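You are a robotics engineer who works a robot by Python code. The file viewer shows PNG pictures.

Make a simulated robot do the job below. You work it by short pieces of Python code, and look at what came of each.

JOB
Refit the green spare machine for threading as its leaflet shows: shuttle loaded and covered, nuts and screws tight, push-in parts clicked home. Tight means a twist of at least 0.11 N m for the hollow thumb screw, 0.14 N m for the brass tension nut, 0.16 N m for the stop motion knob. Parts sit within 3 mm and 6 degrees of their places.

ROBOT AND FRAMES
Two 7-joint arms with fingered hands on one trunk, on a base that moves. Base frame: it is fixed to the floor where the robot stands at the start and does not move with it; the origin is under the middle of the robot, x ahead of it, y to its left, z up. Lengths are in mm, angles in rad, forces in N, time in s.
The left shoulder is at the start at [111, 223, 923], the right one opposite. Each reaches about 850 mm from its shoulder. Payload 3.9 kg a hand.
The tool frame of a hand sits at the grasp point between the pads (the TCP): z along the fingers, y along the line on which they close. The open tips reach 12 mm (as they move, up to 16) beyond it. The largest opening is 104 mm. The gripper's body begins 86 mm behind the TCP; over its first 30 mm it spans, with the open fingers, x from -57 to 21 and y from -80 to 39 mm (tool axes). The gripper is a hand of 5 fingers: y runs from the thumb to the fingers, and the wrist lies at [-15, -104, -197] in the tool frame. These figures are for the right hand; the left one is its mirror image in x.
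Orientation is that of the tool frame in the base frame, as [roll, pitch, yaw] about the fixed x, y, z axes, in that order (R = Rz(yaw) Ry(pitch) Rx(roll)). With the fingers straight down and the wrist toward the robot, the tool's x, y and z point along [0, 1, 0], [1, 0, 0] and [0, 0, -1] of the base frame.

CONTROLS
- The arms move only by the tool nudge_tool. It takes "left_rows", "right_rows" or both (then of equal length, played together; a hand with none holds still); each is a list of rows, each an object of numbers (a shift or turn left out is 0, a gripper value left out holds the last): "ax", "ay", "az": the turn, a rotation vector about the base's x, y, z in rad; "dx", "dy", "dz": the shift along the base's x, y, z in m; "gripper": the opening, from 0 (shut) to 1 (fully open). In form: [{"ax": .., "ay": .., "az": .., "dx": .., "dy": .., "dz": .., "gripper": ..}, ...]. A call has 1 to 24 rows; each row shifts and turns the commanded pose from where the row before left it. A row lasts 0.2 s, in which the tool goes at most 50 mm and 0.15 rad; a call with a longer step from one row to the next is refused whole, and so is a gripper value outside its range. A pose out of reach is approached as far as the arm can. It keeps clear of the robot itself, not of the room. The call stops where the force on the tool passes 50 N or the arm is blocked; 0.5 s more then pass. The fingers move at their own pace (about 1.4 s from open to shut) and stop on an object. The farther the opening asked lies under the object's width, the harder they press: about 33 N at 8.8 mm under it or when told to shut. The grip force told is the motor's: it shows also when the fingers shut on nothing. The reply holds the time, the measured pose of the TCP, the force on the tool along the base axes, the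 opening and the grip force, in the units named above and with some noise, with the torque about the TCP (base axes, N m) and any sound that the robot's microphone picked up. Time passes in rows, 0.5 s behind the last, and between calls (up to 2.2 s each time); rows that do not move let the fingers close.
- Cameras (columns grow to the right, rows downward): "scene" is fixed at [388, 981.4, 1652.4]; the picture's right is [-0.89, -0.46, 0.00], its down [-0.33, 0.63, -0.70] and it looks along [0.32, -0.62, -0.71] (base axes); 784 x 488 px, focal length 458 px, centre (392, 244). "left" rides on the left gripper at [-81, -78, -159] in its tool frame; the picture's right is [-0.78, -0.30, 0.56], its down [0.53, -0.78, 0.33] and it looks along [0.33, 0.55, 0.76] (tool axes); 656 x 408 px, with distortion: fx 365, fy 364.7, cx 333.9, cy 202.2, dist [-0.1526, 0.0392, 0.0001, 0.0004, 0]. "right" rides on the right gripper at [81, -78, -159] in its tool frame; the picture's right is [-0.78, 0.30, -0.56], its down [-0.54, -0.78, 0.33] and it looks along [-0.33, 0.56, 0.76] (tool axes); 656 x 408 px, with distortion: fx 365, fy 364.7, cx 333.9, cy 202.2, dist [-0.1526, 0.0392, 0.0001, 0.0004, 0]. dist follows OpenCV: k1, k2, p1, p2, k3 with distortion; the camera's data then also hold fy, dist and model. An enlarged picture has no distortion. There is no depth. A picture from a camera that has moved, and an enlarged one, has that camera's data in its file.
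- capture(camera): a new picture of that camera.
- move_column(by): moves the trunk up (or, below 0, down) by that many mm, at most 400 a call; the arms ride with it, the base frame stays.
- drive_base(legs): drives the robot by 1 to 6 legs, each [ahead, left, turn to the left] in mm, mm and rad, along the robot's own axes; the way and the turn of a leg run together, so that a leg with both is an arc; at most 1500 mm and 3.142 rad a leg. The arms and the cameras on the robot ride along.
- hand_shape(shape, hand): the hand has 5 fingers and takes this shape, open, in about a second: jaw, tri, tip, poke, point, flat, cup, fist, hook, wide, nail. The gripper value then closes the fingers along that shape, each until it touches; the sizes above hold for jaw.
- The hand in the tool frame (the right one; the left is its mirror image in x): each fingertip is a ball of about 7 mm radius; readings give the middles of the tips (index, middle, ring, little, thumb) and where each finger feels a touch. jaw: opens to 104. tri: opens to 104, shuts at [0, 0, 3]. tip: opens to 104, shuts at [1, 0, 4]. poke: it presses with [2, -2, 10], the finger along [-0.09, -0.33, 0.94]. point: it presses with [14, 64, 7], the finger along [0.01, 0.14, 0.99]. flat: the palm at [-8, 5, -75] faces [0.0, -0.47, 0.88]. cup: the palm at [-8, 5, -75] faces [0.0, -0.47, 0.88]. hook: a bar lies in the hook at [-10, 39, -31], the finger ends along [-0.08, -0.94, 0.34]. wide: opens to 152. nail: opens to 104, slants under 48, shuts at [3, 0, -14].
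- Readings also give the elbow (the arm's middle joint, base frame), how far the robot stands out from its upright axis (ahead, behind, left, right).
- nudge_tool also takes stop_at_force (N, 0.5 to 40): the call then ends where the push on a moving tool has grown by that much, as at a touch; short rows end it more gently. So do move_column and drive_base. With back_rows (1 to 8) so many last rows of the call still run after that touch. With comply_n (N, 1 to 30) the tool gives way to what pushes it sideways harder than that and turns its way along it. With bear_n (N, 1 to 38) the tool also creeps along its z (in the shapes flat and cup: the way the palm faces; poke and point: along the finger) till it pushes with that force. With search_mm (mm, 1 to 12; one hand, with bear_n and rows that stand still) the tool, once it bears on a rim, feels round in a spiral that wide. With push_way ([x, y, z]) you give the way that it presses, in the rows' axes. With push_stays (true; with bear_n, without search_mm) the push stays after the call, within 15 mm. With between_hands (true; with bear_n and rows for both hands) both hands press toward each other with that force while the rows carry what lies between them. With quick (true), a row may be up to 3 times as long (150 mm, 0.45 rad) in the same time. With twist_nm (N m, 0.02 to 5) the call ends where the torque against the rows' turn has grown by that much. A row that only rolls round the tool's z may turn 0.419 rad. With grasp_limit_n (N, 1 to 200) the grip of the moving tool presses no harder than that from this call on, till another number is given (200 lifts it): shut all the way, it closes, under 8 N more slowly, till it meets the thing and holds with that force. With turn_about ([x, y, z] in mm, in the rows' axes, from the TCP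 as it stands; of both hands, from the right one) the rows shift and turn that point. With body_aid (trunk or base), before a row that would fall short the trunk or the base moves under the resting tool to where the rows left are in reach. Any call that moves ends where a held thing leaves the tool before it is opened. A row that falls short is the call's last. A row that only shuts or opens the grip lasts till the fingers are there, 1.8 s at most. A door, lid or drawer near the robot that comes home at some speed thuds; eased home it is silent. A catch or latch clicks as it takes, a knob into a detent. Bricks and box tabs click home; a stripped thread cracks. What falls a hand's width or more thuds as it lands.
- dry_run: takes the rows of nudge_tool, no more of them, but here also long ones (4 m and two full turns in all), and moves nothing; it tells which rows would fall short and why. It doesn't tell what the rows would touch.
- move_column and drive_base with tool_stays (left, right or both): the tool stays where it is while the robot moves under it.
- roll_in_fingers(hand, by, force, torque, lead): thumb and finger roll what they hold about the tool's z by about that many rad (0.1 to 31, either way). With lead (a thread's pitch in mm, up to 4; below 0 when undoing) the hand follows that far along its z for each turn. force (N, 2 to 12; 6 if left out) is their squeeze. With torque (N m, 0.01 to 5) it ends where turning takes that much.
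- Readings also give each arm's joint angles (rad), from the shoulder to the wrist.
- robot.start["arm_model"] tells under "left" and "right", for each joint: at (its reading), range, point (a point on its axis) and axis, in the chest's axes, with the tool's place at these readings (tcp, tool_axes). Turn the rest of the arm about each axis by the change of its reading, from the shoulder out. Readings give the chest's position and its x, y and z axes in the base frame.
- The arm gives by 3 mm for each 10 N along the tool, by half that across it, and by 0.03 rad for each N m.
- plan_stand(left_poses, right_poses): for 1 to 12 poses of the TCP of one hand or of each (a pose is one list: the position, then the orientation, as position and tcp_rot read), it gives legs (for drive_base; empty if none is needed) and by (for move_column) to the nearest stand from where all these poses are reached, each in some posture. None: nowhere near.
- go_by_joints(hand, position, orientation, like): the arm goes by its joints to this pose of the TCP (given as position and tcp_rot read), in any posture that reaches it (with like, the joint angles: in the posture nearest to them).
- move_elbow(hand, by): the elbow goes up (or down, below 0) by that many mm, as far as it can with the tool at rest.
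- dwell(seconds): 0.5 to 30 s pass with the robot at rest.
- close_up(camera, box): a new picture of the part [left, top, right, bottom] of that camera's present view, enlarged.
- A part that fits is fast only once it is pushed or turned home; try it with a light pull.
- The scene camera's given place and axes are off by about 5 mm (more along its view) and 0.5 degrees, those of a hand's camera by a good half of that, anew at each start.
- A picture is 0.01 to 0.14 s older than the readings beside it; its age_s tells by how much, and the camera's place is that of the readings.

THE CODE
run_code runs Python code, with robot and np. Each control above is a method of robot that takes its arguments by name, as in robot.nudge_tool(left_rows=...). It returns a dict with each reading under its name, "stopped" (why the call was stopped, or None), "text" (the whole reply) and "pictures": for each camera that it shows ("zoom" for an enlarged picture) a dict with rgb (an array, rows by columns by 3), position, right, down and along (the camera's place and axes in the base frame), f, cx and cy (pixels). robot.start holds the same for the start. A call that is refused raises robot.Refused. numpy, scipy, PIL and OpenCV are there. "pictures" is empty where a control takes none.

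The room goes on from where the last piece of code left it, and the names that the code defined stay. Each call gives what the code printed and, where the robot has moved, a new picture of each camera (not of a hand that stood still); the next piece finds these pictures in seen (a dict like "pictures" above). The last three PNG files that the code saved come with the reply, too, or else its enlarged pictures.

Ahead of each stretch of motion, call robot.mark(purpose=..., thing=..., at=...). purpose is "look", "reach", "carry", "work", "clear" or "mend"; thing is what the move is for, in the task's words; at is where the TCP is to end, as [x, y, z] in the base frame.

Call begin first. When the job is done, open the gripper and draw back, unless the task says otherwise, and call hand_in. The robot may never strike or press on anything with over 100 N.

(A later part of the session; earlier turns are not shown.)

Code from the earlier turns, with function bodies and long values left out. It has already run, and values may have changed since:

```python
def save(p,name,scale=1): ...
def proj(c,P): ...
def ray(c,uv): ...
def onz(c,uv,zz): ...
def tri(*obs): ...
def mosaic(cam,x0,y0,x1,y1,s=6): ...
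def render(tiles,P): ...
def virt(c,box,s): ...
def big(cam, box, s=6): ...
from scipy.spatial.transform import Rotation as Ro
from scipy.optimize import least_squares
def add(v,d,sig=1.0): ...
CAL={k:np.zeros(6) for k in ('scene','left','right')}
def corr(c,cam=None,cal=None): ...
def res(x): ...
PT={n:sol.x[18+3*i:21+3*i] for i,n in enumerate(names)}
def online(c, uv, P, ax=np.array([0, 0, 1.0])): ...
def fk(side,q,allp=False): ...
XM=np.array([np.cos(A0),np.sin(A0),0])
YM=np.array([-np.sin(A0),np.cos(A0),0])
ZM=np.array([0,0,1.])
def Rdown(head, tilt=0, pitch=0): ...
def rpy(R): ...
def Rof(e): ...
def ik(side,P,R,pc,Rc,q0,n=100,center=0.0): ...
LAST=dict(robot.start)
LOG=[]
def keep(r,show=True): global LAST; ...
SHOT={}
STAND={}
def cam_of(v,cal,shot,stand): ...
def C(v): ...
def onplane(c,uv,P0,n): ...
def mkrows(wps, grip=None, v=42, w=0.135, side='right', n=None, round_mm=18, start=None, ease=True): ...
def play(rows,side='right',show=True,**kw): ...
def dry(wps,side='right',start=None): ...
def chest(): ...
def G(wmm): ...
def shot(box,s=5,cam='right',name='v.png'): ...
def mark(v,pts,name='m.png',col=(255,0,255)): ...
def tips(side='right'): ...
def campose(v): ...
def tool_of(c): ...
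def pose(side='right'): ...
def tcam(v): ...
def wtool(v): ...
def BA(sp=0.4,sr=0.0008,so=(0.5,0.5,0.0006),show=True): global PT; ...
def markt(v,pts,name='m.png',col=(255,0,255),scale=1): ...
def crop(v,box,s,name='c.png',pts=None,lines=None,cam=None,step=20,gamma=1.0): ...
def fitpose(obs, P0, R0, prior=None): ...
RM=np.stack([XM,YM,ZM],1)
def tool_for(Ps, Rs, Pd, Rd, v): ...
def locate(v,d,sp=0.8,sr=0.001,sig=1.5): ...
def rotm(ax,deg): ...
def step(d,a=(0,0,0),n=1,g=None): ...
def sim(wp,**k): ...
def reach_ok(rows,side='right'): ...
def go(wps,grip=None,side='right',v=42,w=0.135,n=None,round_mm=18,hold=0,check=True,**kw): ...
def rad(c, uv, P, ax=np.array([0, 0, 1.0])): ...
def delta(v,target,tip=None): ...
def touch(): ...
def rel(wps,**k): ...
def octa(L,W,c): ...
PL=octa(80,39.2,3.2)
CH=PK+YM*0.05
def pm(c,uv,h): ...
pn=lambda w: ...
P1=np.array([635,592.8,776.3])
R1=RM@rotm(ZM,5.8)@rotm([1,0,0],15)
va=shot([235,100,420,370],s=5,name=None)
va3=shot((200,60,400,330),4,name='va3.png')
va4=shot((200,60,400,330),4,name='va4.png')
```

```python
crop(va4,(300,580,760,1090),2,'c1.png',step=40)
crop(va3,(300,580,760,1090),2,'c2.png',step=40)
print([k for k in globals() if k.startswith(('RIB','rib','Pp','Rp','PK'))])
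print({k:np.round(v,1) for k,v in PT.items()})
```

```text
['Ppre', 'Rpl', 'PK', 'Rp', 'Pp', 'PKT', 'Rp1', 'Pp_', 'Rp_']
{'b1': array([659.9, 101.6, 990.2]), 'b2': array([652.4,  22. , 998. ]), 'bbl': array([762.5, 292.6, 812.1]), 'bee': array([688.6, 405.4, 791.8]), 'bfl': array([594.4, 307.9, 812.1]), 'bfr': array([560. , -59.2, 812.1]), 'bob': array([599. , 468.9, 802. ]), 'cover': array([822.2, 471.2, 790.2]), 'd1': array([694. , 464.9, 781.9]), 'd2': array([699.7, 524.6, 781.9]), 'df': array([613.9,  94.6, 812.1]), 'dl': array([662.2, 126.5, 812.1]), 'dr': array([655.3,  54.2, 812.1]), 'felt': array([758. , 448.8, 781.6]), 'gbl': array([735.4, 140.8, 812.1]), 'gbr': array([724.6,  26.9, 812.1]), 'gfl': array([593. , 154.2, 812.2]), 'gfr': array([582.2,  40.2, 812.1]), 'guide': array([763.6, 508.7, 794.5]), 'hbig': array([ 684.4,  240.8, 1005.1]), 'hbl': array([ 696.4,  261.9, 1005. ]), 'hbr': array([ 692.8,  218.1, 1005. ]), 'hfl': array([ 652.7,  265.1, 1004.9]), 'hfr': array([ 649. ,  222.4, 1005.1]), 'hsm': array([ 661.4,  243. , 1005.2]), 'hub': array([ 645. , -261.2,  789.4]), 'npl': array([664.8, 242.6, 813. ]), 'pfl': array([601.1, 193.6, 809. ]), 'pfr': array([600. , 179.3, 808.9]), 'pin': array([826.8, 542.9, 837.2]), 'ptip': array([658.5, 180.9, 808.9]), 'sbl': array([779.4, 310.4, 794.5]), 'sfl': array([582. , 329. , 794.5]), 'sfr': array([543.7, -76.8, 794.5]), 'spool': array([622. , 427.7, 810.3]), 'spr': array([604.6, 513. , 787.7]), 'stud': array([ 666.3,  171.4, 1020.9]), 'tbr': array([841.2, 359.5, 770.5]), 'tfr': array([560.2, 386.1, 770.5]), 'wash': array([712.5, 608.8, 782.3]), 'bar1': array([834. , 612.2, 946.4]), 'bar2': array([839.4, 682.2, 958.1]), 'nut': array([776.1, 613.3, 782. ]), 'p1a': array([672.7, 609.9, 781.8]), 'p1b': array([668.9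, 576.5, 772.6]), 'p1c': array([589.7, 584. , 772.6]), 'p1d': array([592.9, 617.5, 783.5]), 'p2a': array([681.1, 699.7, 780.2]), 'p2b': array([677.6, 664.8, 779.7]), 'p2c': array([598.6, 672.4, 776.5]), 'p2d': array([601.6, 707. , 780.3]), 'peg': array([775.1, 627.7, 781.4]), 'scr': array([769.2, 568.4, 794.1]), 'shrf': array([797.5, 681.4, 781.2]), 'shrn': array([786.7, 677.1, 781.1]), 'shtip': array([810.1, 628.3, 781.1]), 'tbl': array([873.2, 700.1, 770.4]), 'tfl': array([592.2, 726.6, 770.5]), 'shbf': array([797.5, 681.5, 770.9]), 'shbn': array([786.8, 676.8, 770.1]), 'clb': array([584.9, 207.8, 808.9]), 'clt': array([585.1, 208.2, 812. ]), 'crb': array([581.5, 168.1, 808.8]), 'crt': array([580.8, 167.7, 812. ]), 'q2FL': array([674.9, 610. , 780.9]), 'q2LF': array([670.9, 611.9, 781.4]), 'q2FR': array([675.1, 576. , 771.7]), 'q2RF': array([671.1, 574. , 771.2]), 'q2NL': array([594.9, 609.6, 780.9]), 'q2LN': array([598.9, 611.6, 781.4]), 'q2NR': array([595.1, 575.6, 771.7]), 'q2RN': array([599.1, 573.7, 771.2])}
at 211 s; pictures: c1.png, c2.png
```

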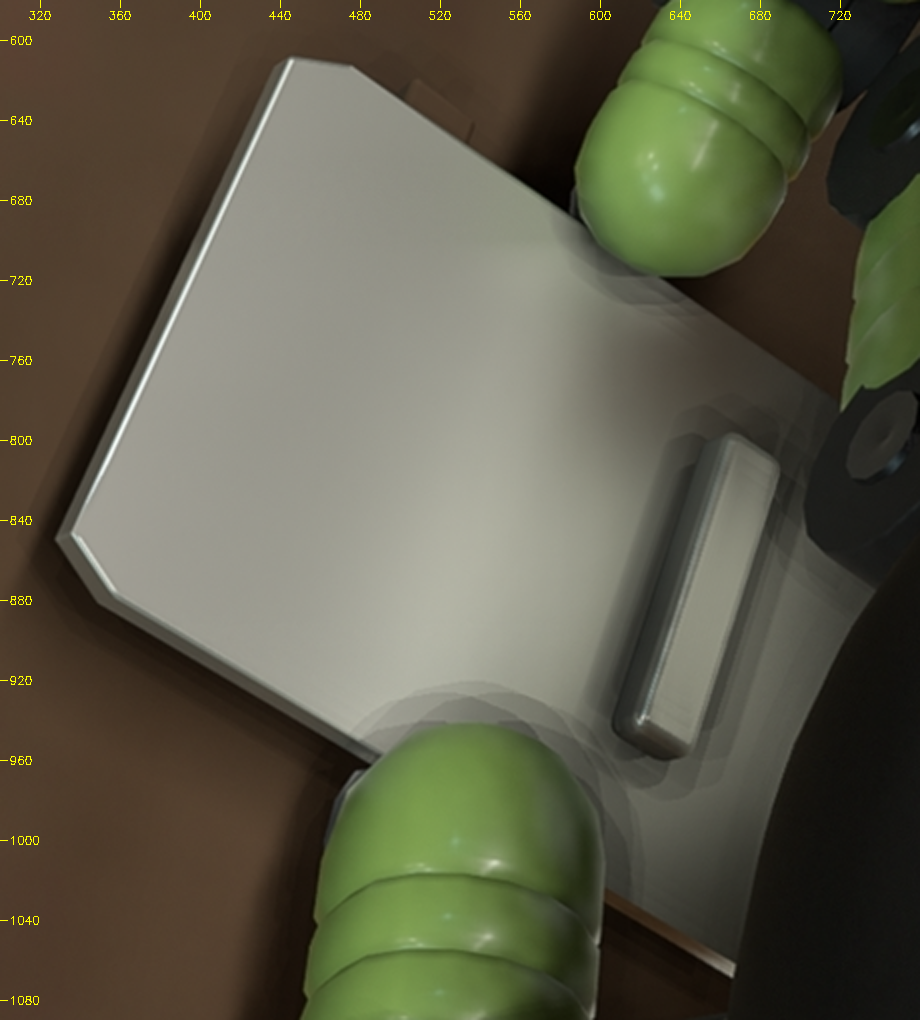

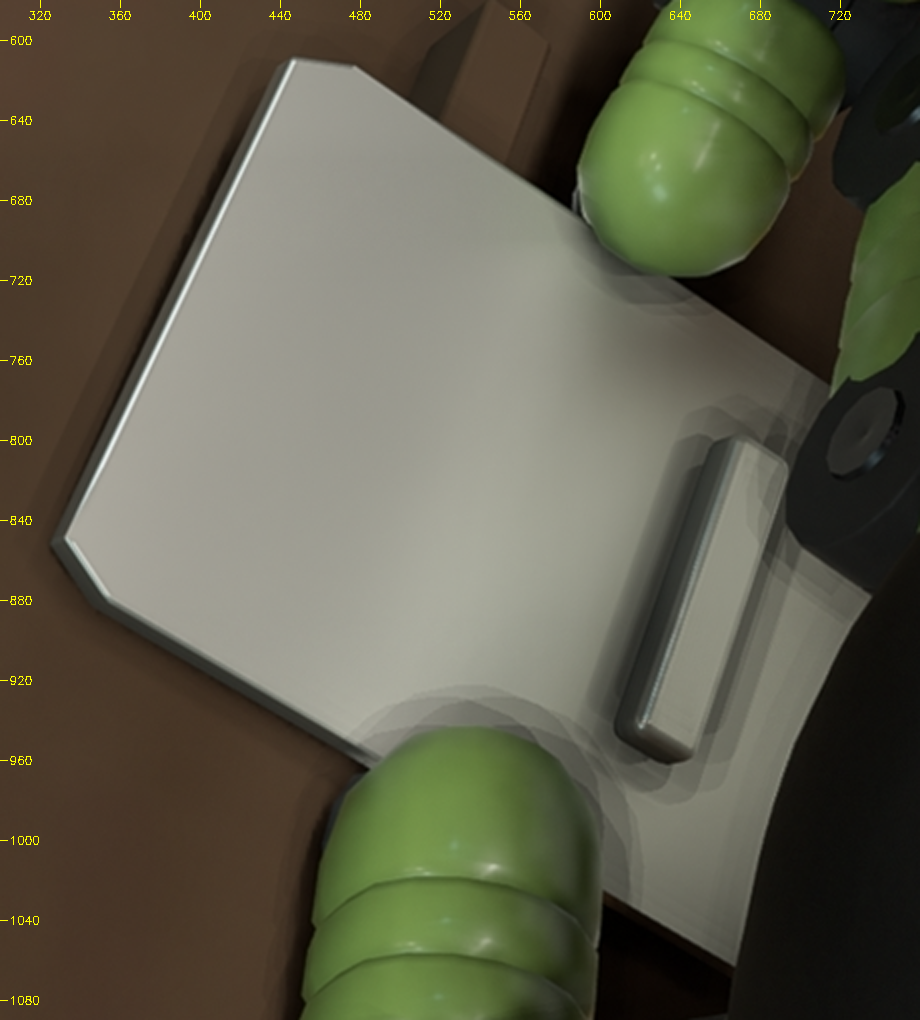

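```python
c=C(va)
for uv in [(584,802),(613,822),(525,974),(556,991)]:
    p=onplane(c,uv,P1+R1@np.array([0,0,3.]),R1[:,2]); print((R1.T@(p-P1)).round(1))
RB={'rNL':(-2,12,3),'rFL':(2,12,3),'rNR':(-2,-12,3),'rFR':(2,-12,3)}
tc=tcam(va4); Pw,Rw=wtool(va3)
P0=Rw.T@(P1-Pw); R0=Rw.T@R1
obs=[(tc,PL['NL'],(445,609),1),(tc,PL['LN'],(476,613),1),(tc,PL['NR'],(336,847),1),(tc,PL['RN'],(357,877),1),
     (tc,RB['rNL'],(665,797),2),(tc,RB['rFL'],(689,813),2),(tc,RB['rNR'],(619,941),2),(tc,RB['rFR'],(645,955),2)]
Pt,Rt=fitpose(obs,P0,R0); print(P0.round(1),Pt.round(1),np.degrees(Ro.from_matrix(Rt@R0.T).as_rotvec()).round(1)); print(Rt.round(3))
```

```text
[-1.5 10.9  3. ]
[ 2.9 10.7  3. ]
[ -1.4 -10.    3. ]
[ 2.9 -9.9  3. ]
res [-0.   0.8 -1.1  1.4  0.5 -1.8  1.1 -0.2  1.8 -4.6  1.  -5.2 -1.5  4.5 -2.4  4.9]
[-10.9  -1.9  -7.1] [-10.5   0.5  -7.6] [ 2.3 -1.1  1. ]
[[-1.    -0.016  0.019]
 [-0.016  1.    -0.013]
 [-0.019 -0.013 -1.   ]]
at 211 s; pictures: none, as the robot has not moved
```

```python
RB={'rNL':(-1.45,10.9,3),'rFL':(2.9,10.7,3),'rNR':(-1.4,-10,3),'rFR':(2.9,-9.9,3)}
obs=[(tc,PL['NL'],(445,609),1),(tc,PL['LN'],(476,613),1),(tc,PL['NR'],(336,847),1),(tc,PL['RN'],(357,877),1),
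     (tc,RB['rNL'],(665,797),2),(tc,RB['rFL'],(689,813),2),(tc,RB['rNR'],(619,941),2),(tc,RB['rFR'],(645,955),2)]
Pt,Rt=fitpose(obs,P0,R0); print(Pt.round(1)); print(Rt.round(3))
Rcar=RM@Rt.T; print(rpy(Rcar))
Pdes=CH+XM*(-19)+ZM*(2.5+12); Phov=Pdes-Rcar@Pt; print(Phov)
r=go([([618,590,812],None),([600,560,838],Rcar)],v=22,w=0.07); touch()
va5=shot((200,60,400,330),4,name=None); crop(va5,(300,580,760,1090),2,'c1.png',step=40)
```

```text
res [ 0.7 -0.4 -0.7  0.2 -0.1 -0.7 -0.   1.   0.3  0.3 -0.   1.   0.1 -1.  -0.1 -0.5]
[-10.5   0.7  -6.5]
[[-1.    -0.01  -0.012]
 [-0.01   0.999 -0.033]
 [ 0.012 -0.033 -0.999]]
[-3.10896113  0.01166412  3.05517518]
[571.17401333 188.4330628  816.8492135 ]
t 212.8 P [601.0, 559.5, 837.9] rot [-3.112, 0.01, 3.056] F [0.4, 0.1, 0.0] T [0.03, -0.01, -0.05] w 33.5 g 4.8 | stop: None | ["right joints allow a turn about the tool's z of: [0.873, -5.934]"]
  err [ 0.5 -1.   0.1] [0.006 0.004 0.   ] q [0.785, 0.799, -0.929, 2.068, -1.803, 1.236, 2.658] elb [435.7, 213.4, 978.3]
   tips [[1.9, 24.5, -14.0], [2.2, -26.7, -15.1]] touch [[-1.4, 18.4, -7.4], None, None, None, [-2.2, -19.2, -7.4]]
at 213 s; pictures: scene, right, c1.png
```

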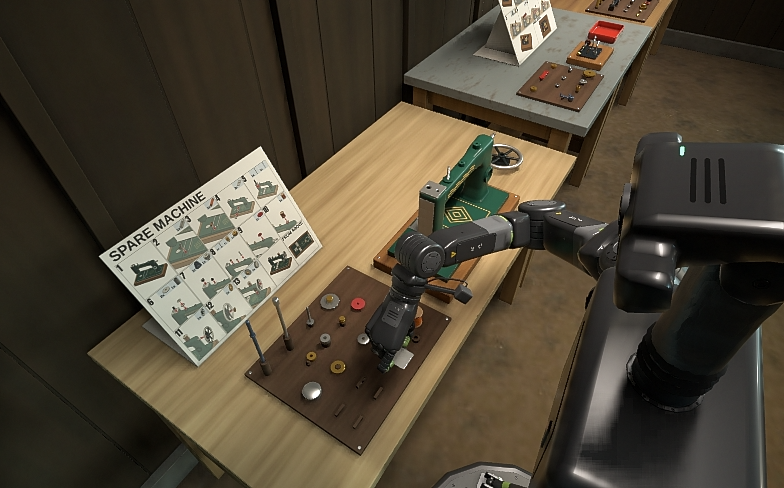

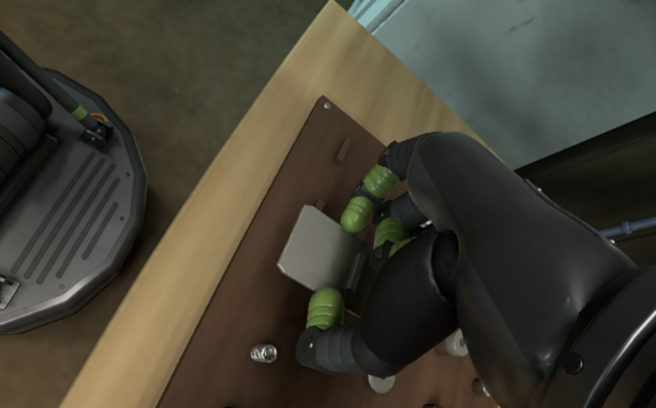

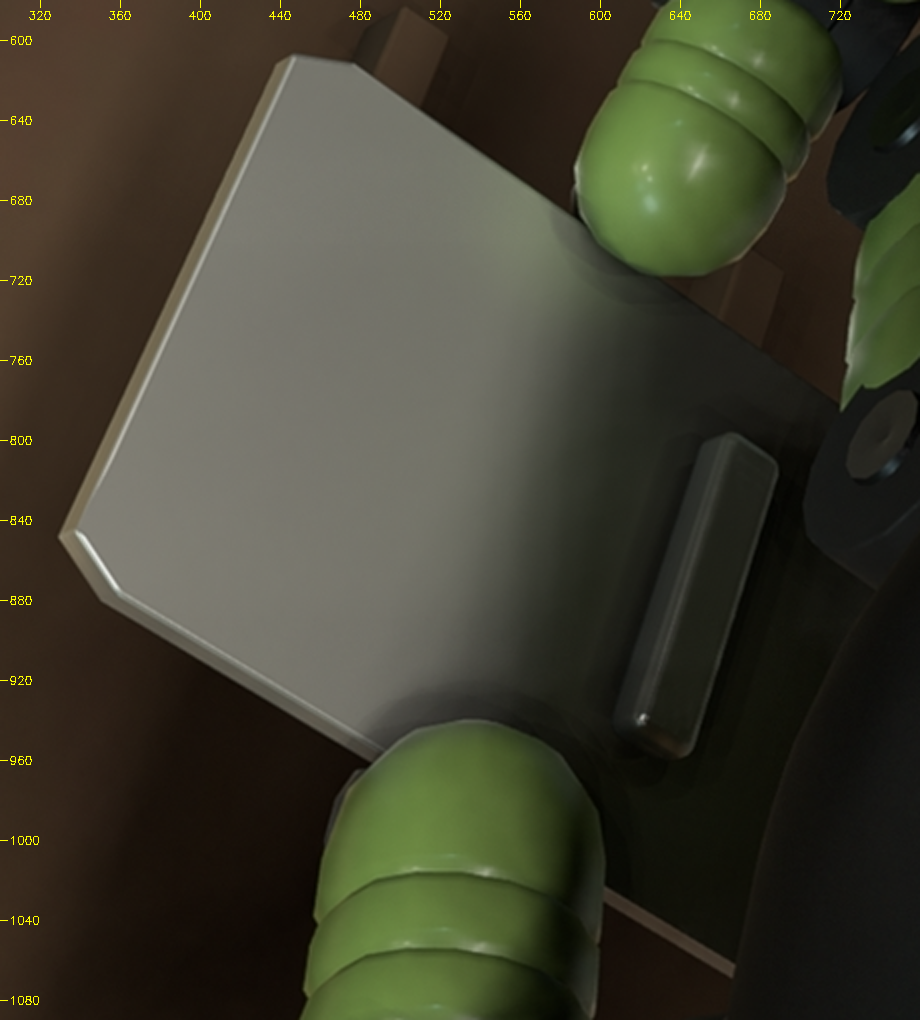

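```python
r=go([([580,330,838],None),(Phov+[0,18,10],None),(Phov,None)],v=30); touch()
va6=shot((170,100,430,400),4,name='va6.png')
mark(va6,{k:PT[k] for k in ['clb','clt','crb','crt','bfl','gfl','pfl','pfr']},'m.png')
```

```text
t 216.8 P [572.4, 189.0, 816.5] rot [-3.109, 0.014, 3.058] F [0.2, 0.0, -0.4] T [-0.02, 0.01, -0.01] w 33.5 g 4.9 | stop: None | ["right joints allow a turn about the tool's z of: [4.363, -4.887]"]
  err [-1.9  1.6 -0.2]  q [0.408, 1.506, -0.709, 1.525, -0.963, 1.225, 1.412] elb [294.8, 113.1, 1125.1]
   tips [[1.9, 24.5, -14.0], [2.2, -26.7, -15.1]] touch [[-1.2, 19.0, -8.8], None, None, None, [-1.7, -19.8, -7.2]]
clb [780.3 625.2]; clt [794.3 619.1]; crb [693.8 882.9]; crt [702.1 883. ]; bfl [953.  151.4]; gfl [ 751.8 1018.4]; pfl [844.5 758.5]; pfr [817.6 850.7];
at 217 s; pictures: scene, right, va6.png, m.png
```

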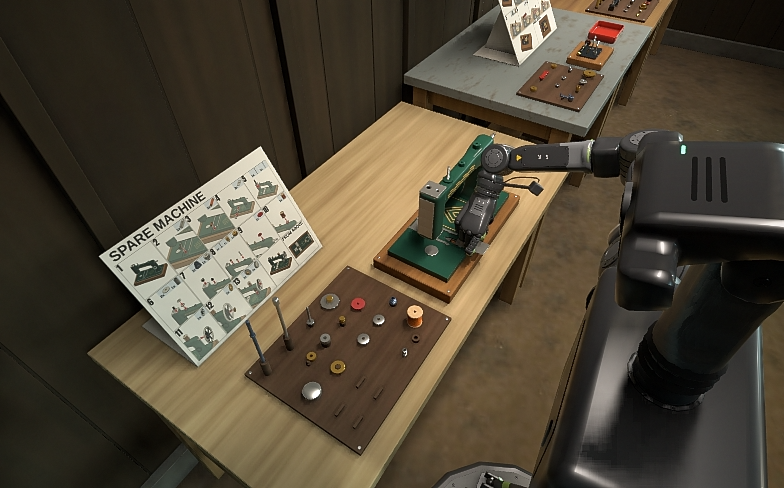

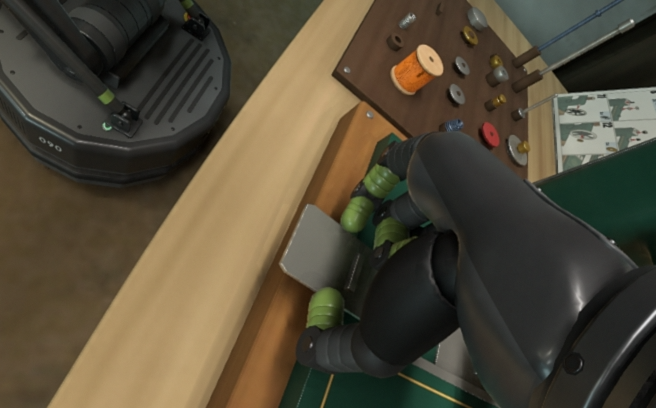

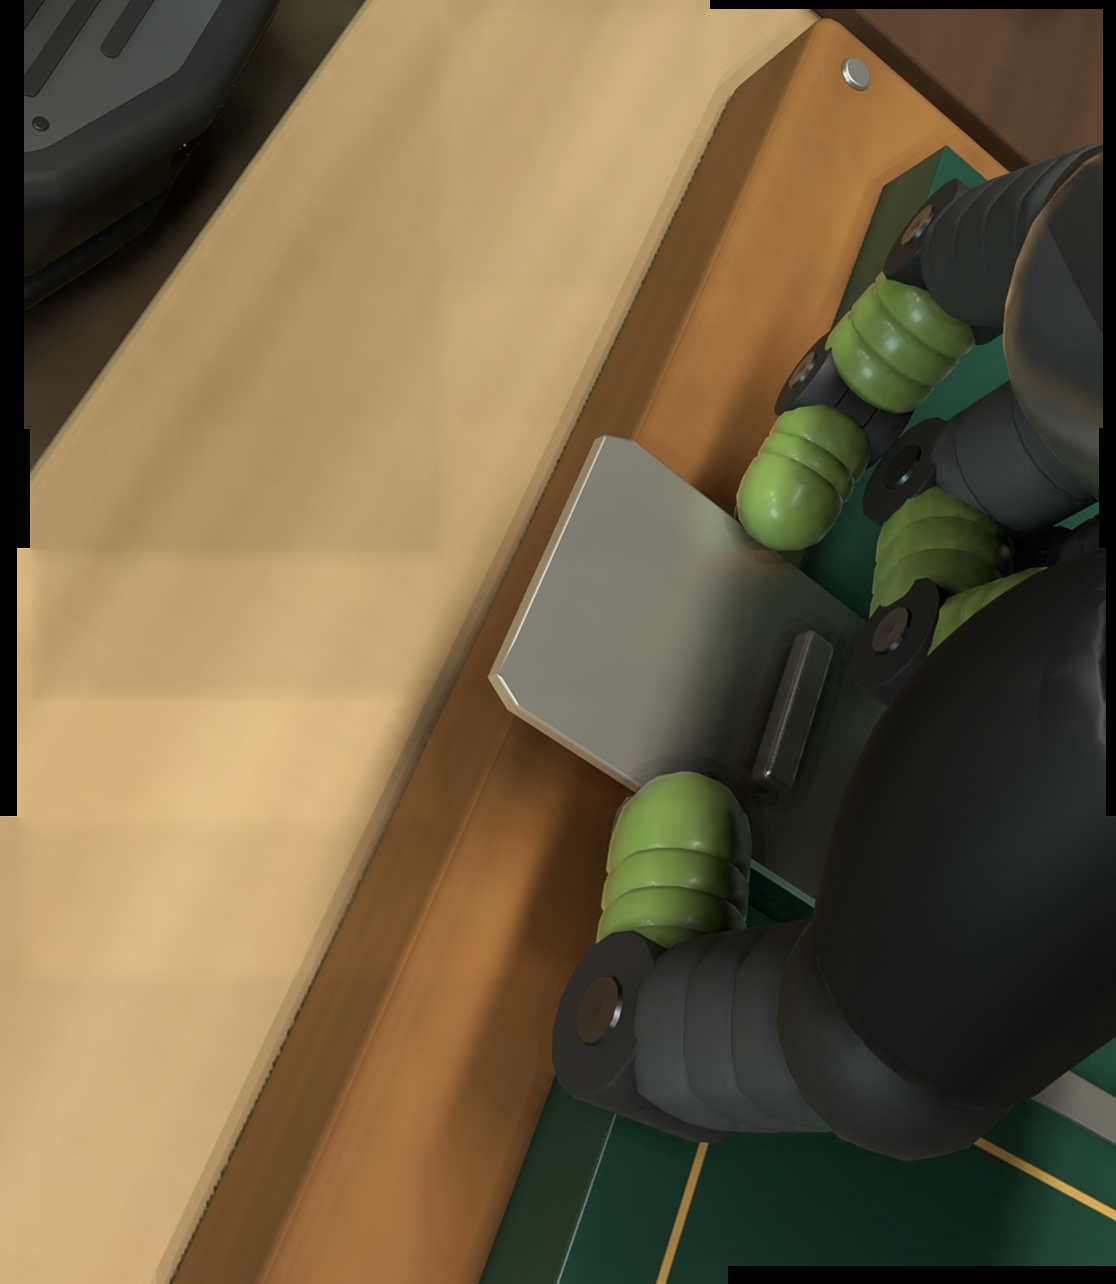

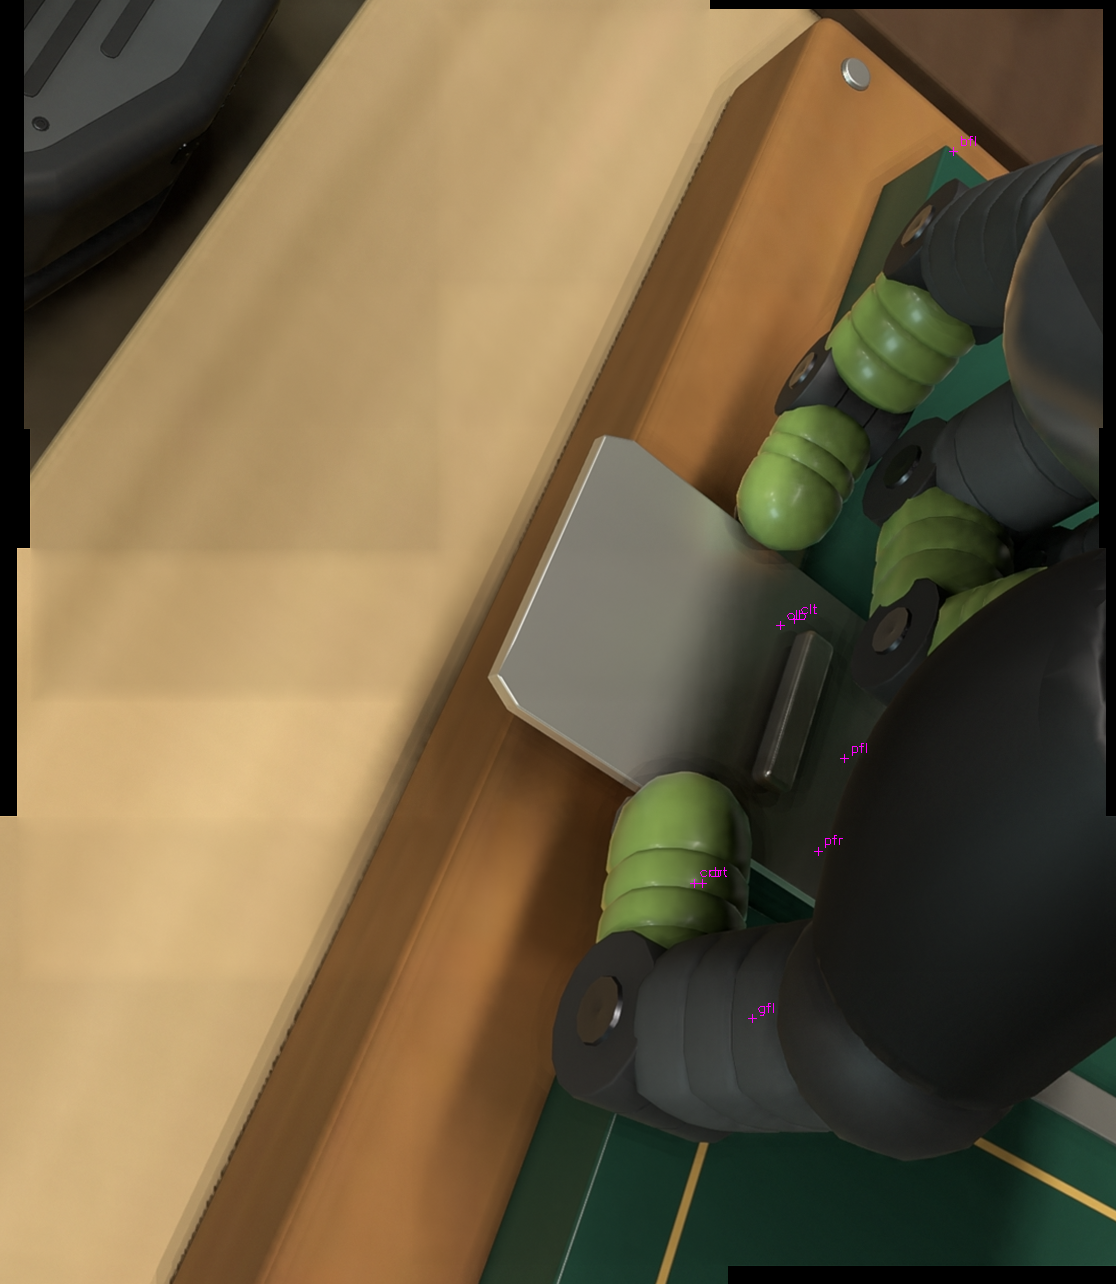

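```python
def locate2(v,d,lines=(),sp=1.5,sr=0.002,sig=1.5):
    def f(x):
        c=cam_of(v,CAL,x,STAND.get(v.get('stand'))); r=[(proj(c,PT[k] if isinstance(k,str) else np.array(k))-np.array(uv))/sig for k,uv in (d.items() if isinstance(d,dict) else d)]
        for A,B,uvs in lines:
            A=PT[A] if isinstance(A,str) else A; B=PT[B] if isinstance(B,str) else B
            n=np.cross(A-c['position'],B-c['position']); n/=np.linalg.norm(n)
            r.append(np.array([ray(c,uv)@n/np.linalg.norm(ray(c,uv))*c['f']/sig for uv in uvs]))
        return np.concatenate(r+[x/np.array([sp]*3+[sr]*3)])
    s=least_squares(f,np.zeros(6),x_scale=[1,1,1,.002,.002,.002]); SHOT[v['shot']]=s.x; print('shot',s.x.round(4),'res px',(s.fun[:-6]*sig).round(1))
locate2(va6,{'bfl':(946,147),'sfl':(856,72)},[('gfl','gfr',[(704,1143),(662,1280)]),('gfl','gbl',[(978,1141),(1114,1215)]),('bfl','bfr',[(615,1115),(557,1282)])])
crop(va6,(460,400,920,940),2,'c1.png',step=40)
```

```text
shot [ 1.0967  0.7136  0.6241 -0.0003  0.0007  0.0004] res px [ 0.5 -0.6  0.   0.8 -0.9 -1.1 -0.2  0.2  0.5  1.2]
at 217 s; pictures: c1.png
```

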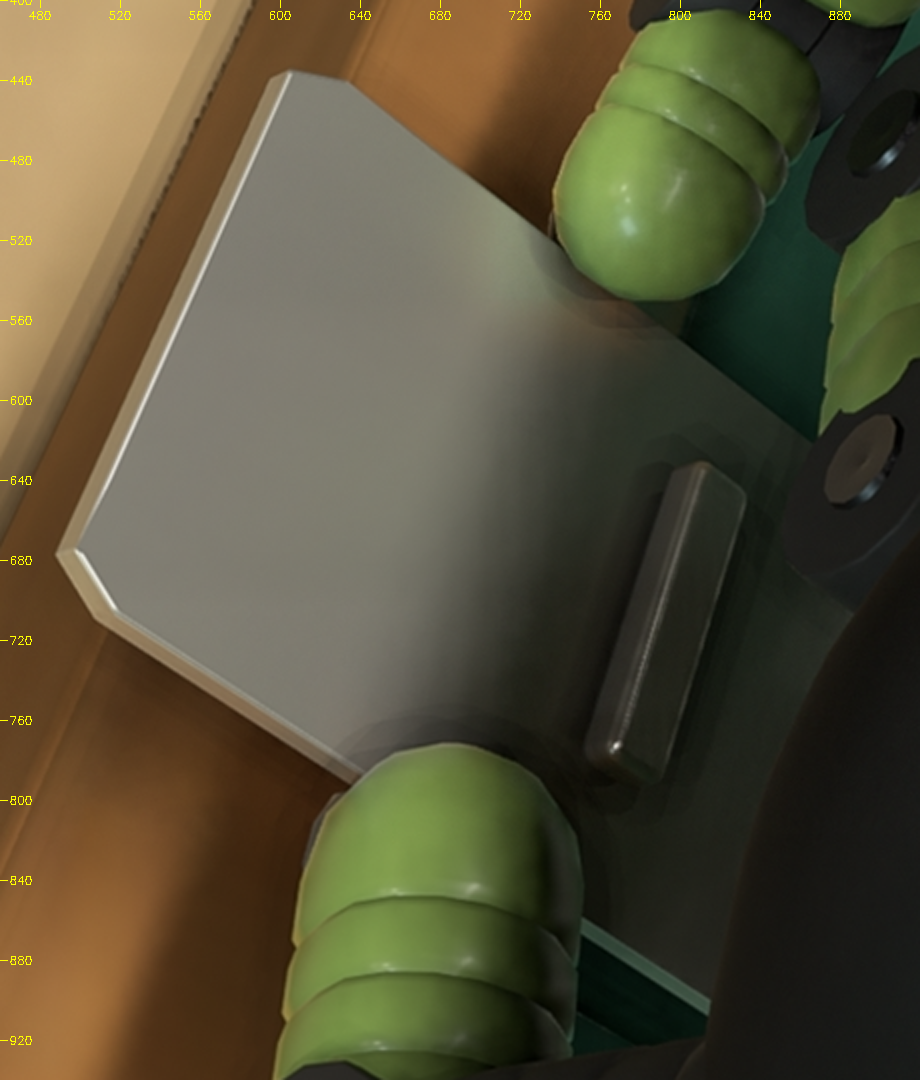

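```python
c=C(va6); Pw,Rw=wtool(va6)
obs=[(c,PL['NL'],(605,435),1),(c,PL['LN'],(635,440),1),(c,PL['NR'],(497,674),1),(c,PL['RN'],(518,705),1),
     (c,RB['rNL'],(809,631),2),(c,RB['rFL'],(832,647),2),(c,RB['rNR'],(766,774),2),(c,RB['rFR'],(791,788),2)]
Ps,Rs=fitpose(obs,Pw+Rw@Pt,Rw@Rt,prior=[1,1,1,.03,.03,.03])
print('plate in channel',(RM.T@(Ps-CH)).round(1),'rot',np.degrees(Ro.from_matrix(RM.T@Rs).as_rotvec()).round(2))
print('tool frame',(Rw.T@(Ps-Pw)).round(1))
t=np.array(LAST['right_fingertips'],float)
for i in (0,4): print((RM.T@(Pw+Rw@t[i]-CH)).round(1))
print((RM.T@(PT['clb']-CH)).round(1),(RM.T@(PT['crb']-CH)).round(1))
L=[Ps+Rs@np.array(PL[k],float) for k in ['NL','LN','LF','FL','FR','RF','RN','NR','NL']]
crop(va6,(460,400,920,940),2,'c1.png',step=40,lines=[L])
```

```text
res [ 0.6 -0.3 -1.2  0.3  0.4 -0.7 -0.7  0.9  1.4  0.2  0.6  1.1  0.4 -1.1 -0.4 -0.4 -0.1  0.  -0.9 -0.2  3.1 -0.1]
plate in channel [-19.5   1.4  13.5] rot [-0.74  5.16 -0.1 ]
tool frame [-10.4   0.8  -5.6]
[-32.1  25.2  20.9]
[-31.9 -25.9  23.6]
[-17.6  19.6  -0. ] [-17.2 -20.3  -0.1]
at 217 s; pictures: c1.png
```

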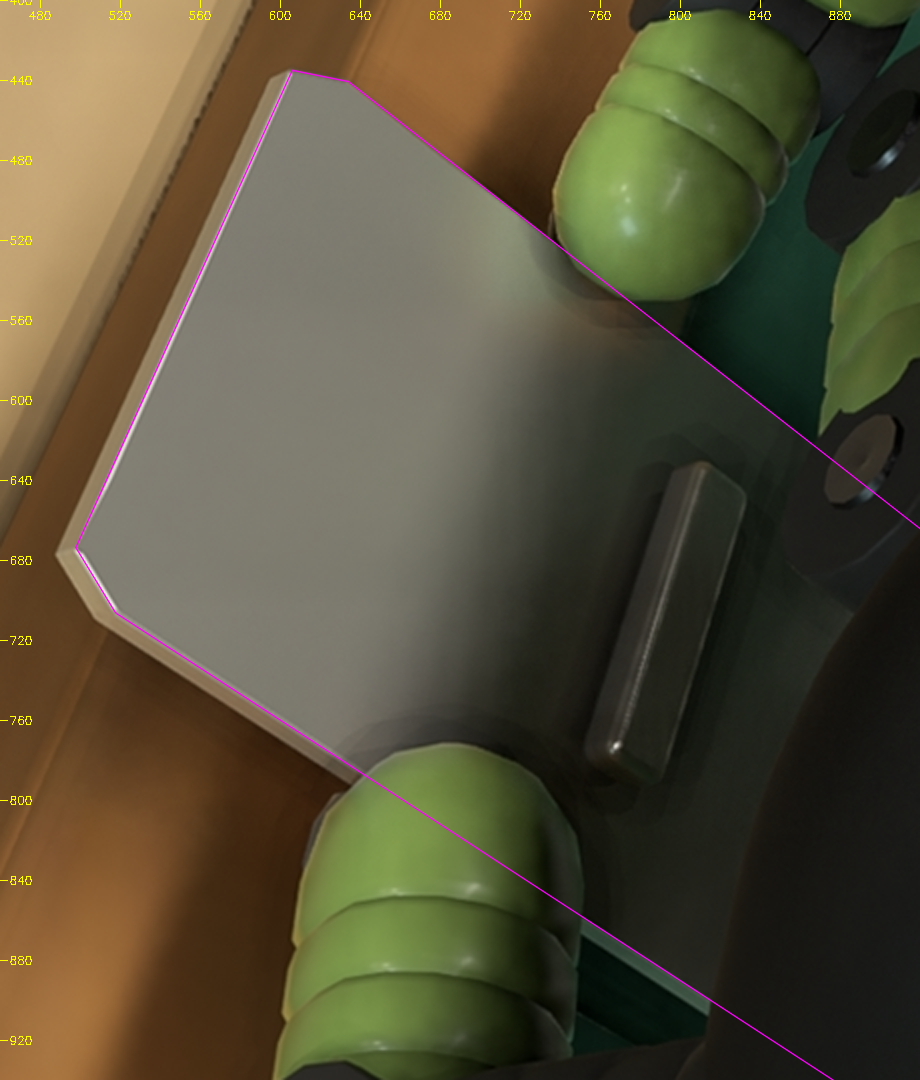

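```python
pin_=Pw+Rw@np.array([2,0,-6.])
D=rotm(YM,-3.0)@rotm(XM,0.7)
newpin=CH+RM@np.array([-28.5,(RM.T@(pin_-CH))[1]-1.65,0])+ZM*((RM.T@(pin_-CH))[2]-11.0)
dT=(newpin+D@(Pw-pin_))-Pw; print(dT)
Pn,Rn=pose()
robot.mark(purpose='carry',thing='second slide plate',at=(Pn+dT).tolist())
r=play(step([dT[0],dT[1],dT[2]*0.45],Ro.from_matrix(D).as_rotvec(),n=2)+step([0,0,dT[2]*0.55],n=2)); touch()
va7=shot((170,100,430,400),4,name=None); crop(va7,(460,400,920,940),2,'c1.png',step=40,gamma=0.8); save(va7,'va7.png')
```

```text
[  3.52263958  -1.92481655 -10.88471135]
t 217.9 P [574.8, 185.1, 804.7] rot [-3.12, 0.064, 3.056] F [0.1, 0.0, 0.6] T [0.01, -0.02, 0.03] w 33.5 g 4.9 | stop: None | ["right joints allow a turn about the tool's z of: [4.014, -6.283]"]
   tips [[1.6, 24.1, -12.9], [2.2, -26.7, -15.1]] touch [[-1.9, 19.2, -8.2], None, None, None, [-2.2, -19.9, -7.0]]
at 218 s; pictures: scene, right, c1.png, va7.png
```

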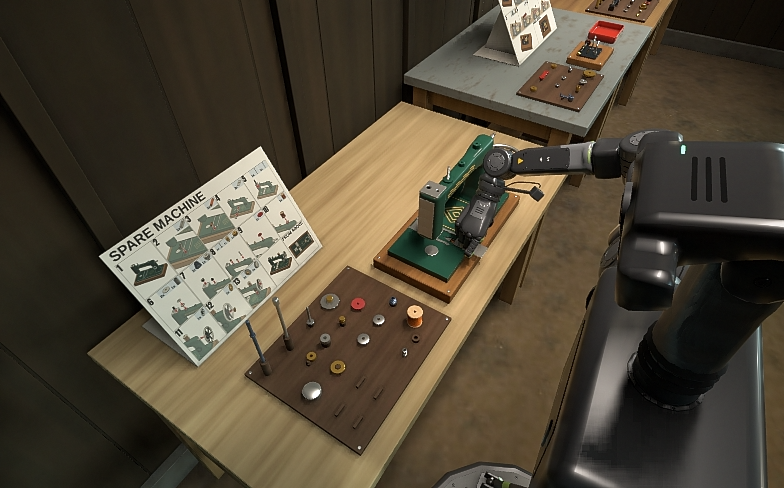

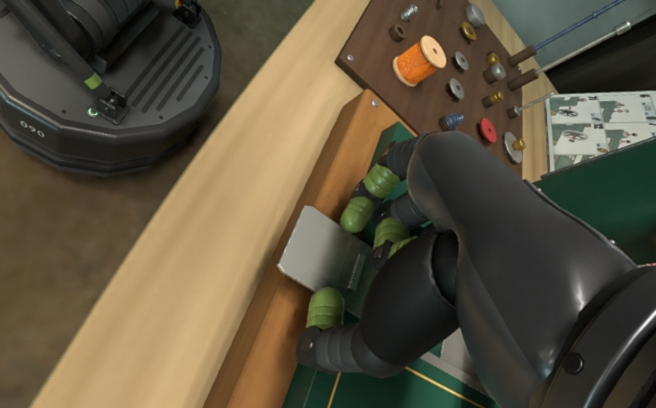

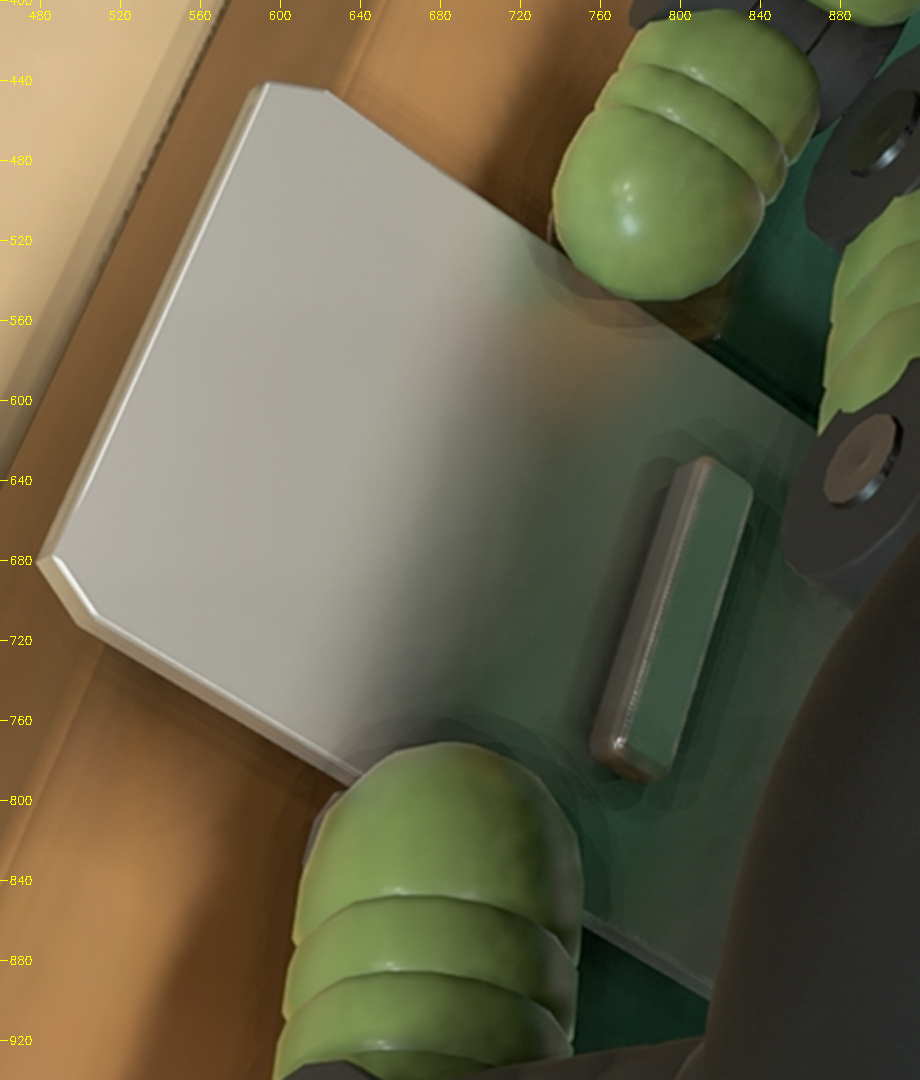

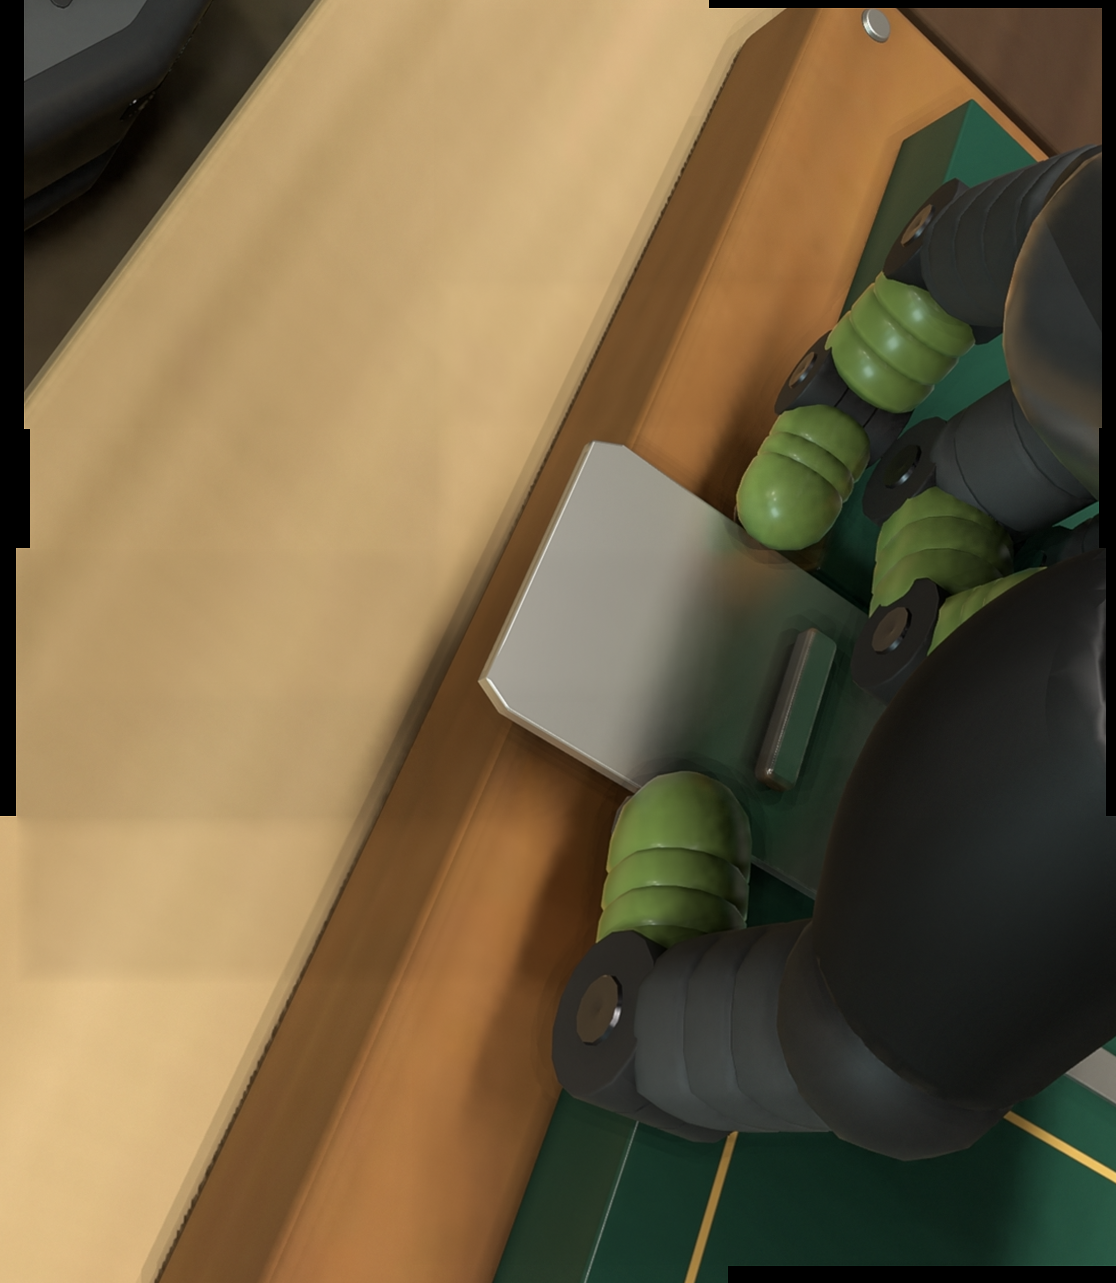

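```python
locate2(va7,{'bfl':(971,100),'sfl':(877,23)},[('gfl','gfr',[(733,1134),(690,1281)]),('gfl','gbl',[(1008,1115),(1114,1176)]),('bfl','bfr',[(637,1122),(585,1282)])])
c=C(va7); Pw,Rw=wtool(va7)
obs=[(c,PL['NL'],(593,441),1),(c,PL['LN'],(624,446),1),(c,PL['NR'],(486,678),1),(c,PL['RN'],(508,708),1),
     (c,RB['rNL'],(813,628),2),(c,RB['rFL'],(836,643),2),(c,RB['rNR'],(768,771),2),(c,RB['rFR'],(794,785),2)]
Ps,Rs=fitpose(obs,Pw+Rw@Pt,Rw@Rt,prior=[.5,.5,.5,.03,.1,.03])
print('plate in channel',(RM.T@(Ps-CH)).round(1),'rot',np.degrees(Ro.from_matrix(RM.T@Rs).as_rotvec()).round(2))
print('tool frame',(Rw.T@(Ps-Pw)).round(1))
for k in ['LF','RF','LN','RN']: print(k,(RM.T@(Ps+Rs@np.array(PL[k],float)-CH)).round(1))
t=np.array(LAST['right_fingertips'],float)
for i in (0,4): print((RM.T@(Pw+Rw@t[i]-CH)).round(1))
L=[Ps+Rs@np.array(PL[k],float) for k in ['NL','LN','LF','FL','FR','RF','RN','NR','NL']]
crop(va7,(700,500,920,940),2.5,'c1.png',step=40,gamma=0.5,lines=[[PT['clt'],PT['clt']+XM*50],[PT['crt'],PT['crt']+XM*50]])
vs=big('scene',(430,215,510,275),8); save(vs,'vs.png')
```

```text
shot [ 0.3228  0.4088 -0.0356 -0.     -0.0004 -0.0005] res px [ 1.  -0.6 -1.3  0.5 -0.8 -0.8  0.1 -0.2  1.   0.8]
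res [ 0.6 -0.2 -0.9 -0.6  0.3 -0.6 -0.5  1.   0.2  0.4  0.4  1.5  0.4 -0.8  0.1 -0.3  0.2  0.4 -0.4 -0.5  0.   0. ]
plate in channel [-15.8  -1.3   3.4] rot [-0.15 -2.79  0.07]
tool frame [-10.6   0.9  -6.3]
LF [20.1 18.4  5.1]
RF [ 20.2 -20.8   5.2]
LN [-51.8  18.3   1.6]
RN [-51.7 -20.9   1.7]
[-28.6  21.9   8.8]
[-28.9 -28.8  12. ]
at 218 s; pictures: c1.png, vs.png
```

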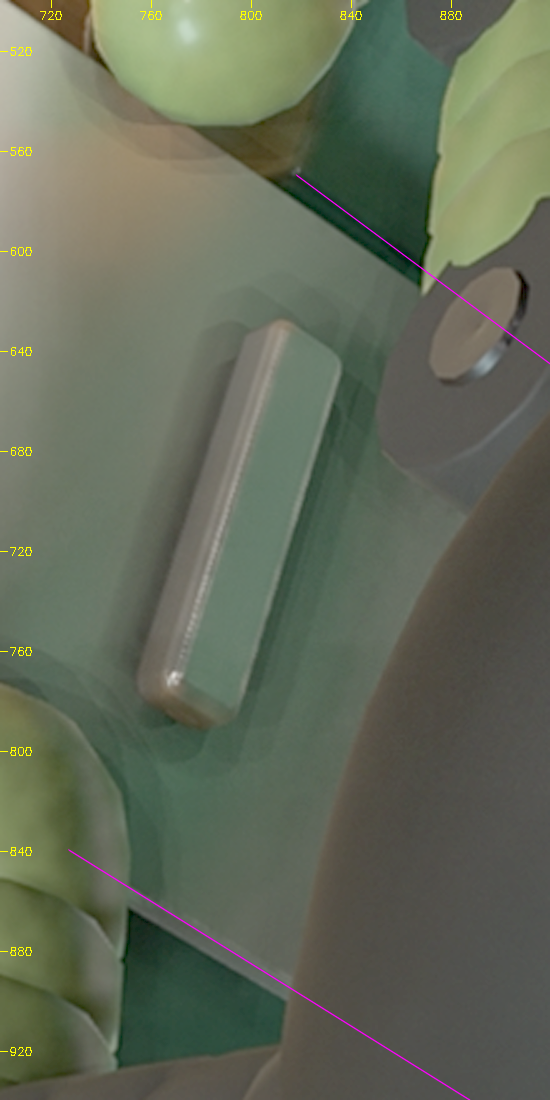

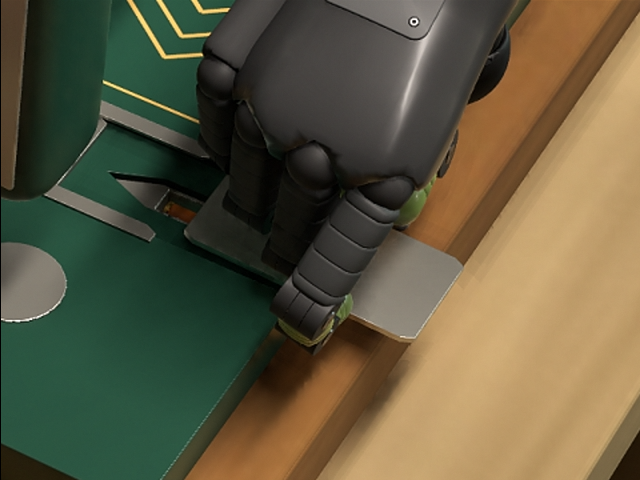

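```python
pin_=Pw+Rw@np.array([2,0,-6.])
D=rotm(YM,3.0)
dT=(pin_+YM*1.05+XM*1.5+ZM*0.0+D@(Pw-pin_))-Pw; print(dT)
r=play(step(dT,Ro.from_matrix(D).as_rotvec(),n=2)); touch()
va8=shot((170,100,430,400),4,name=None); crop(va8,(460,400,920,940),2,'c1.png',step=40,gamma=0.8); save(va8,'va8.png')
vs=big('scene',(430,215,510,275),8); save(vs,'vs.png')
```

```text
[ 1.28542206  0.93066693 -0.1160566 ]
t 218.7 P [576.3, 188.4, 805.0] rot [-3.123, 0.013, 3.057] F [-0.3, -0.6, 0.8] T [0.01, 0.02, -0.01] w 32.1 g 4.6 | stop: None | ["right joints allow a turn about the tool's z of: [4.538, -4.887]"]
   tips [[2.3, 23.0, -14.5], [2.2, -25.9, -13.6]] touch [[-2.8, 18.1, -7.7], None, None, None, [-1.0, -21.2, -6.1]]
at 219 s; pictures: scene, right, c1.png, va8.png, vs.png
```

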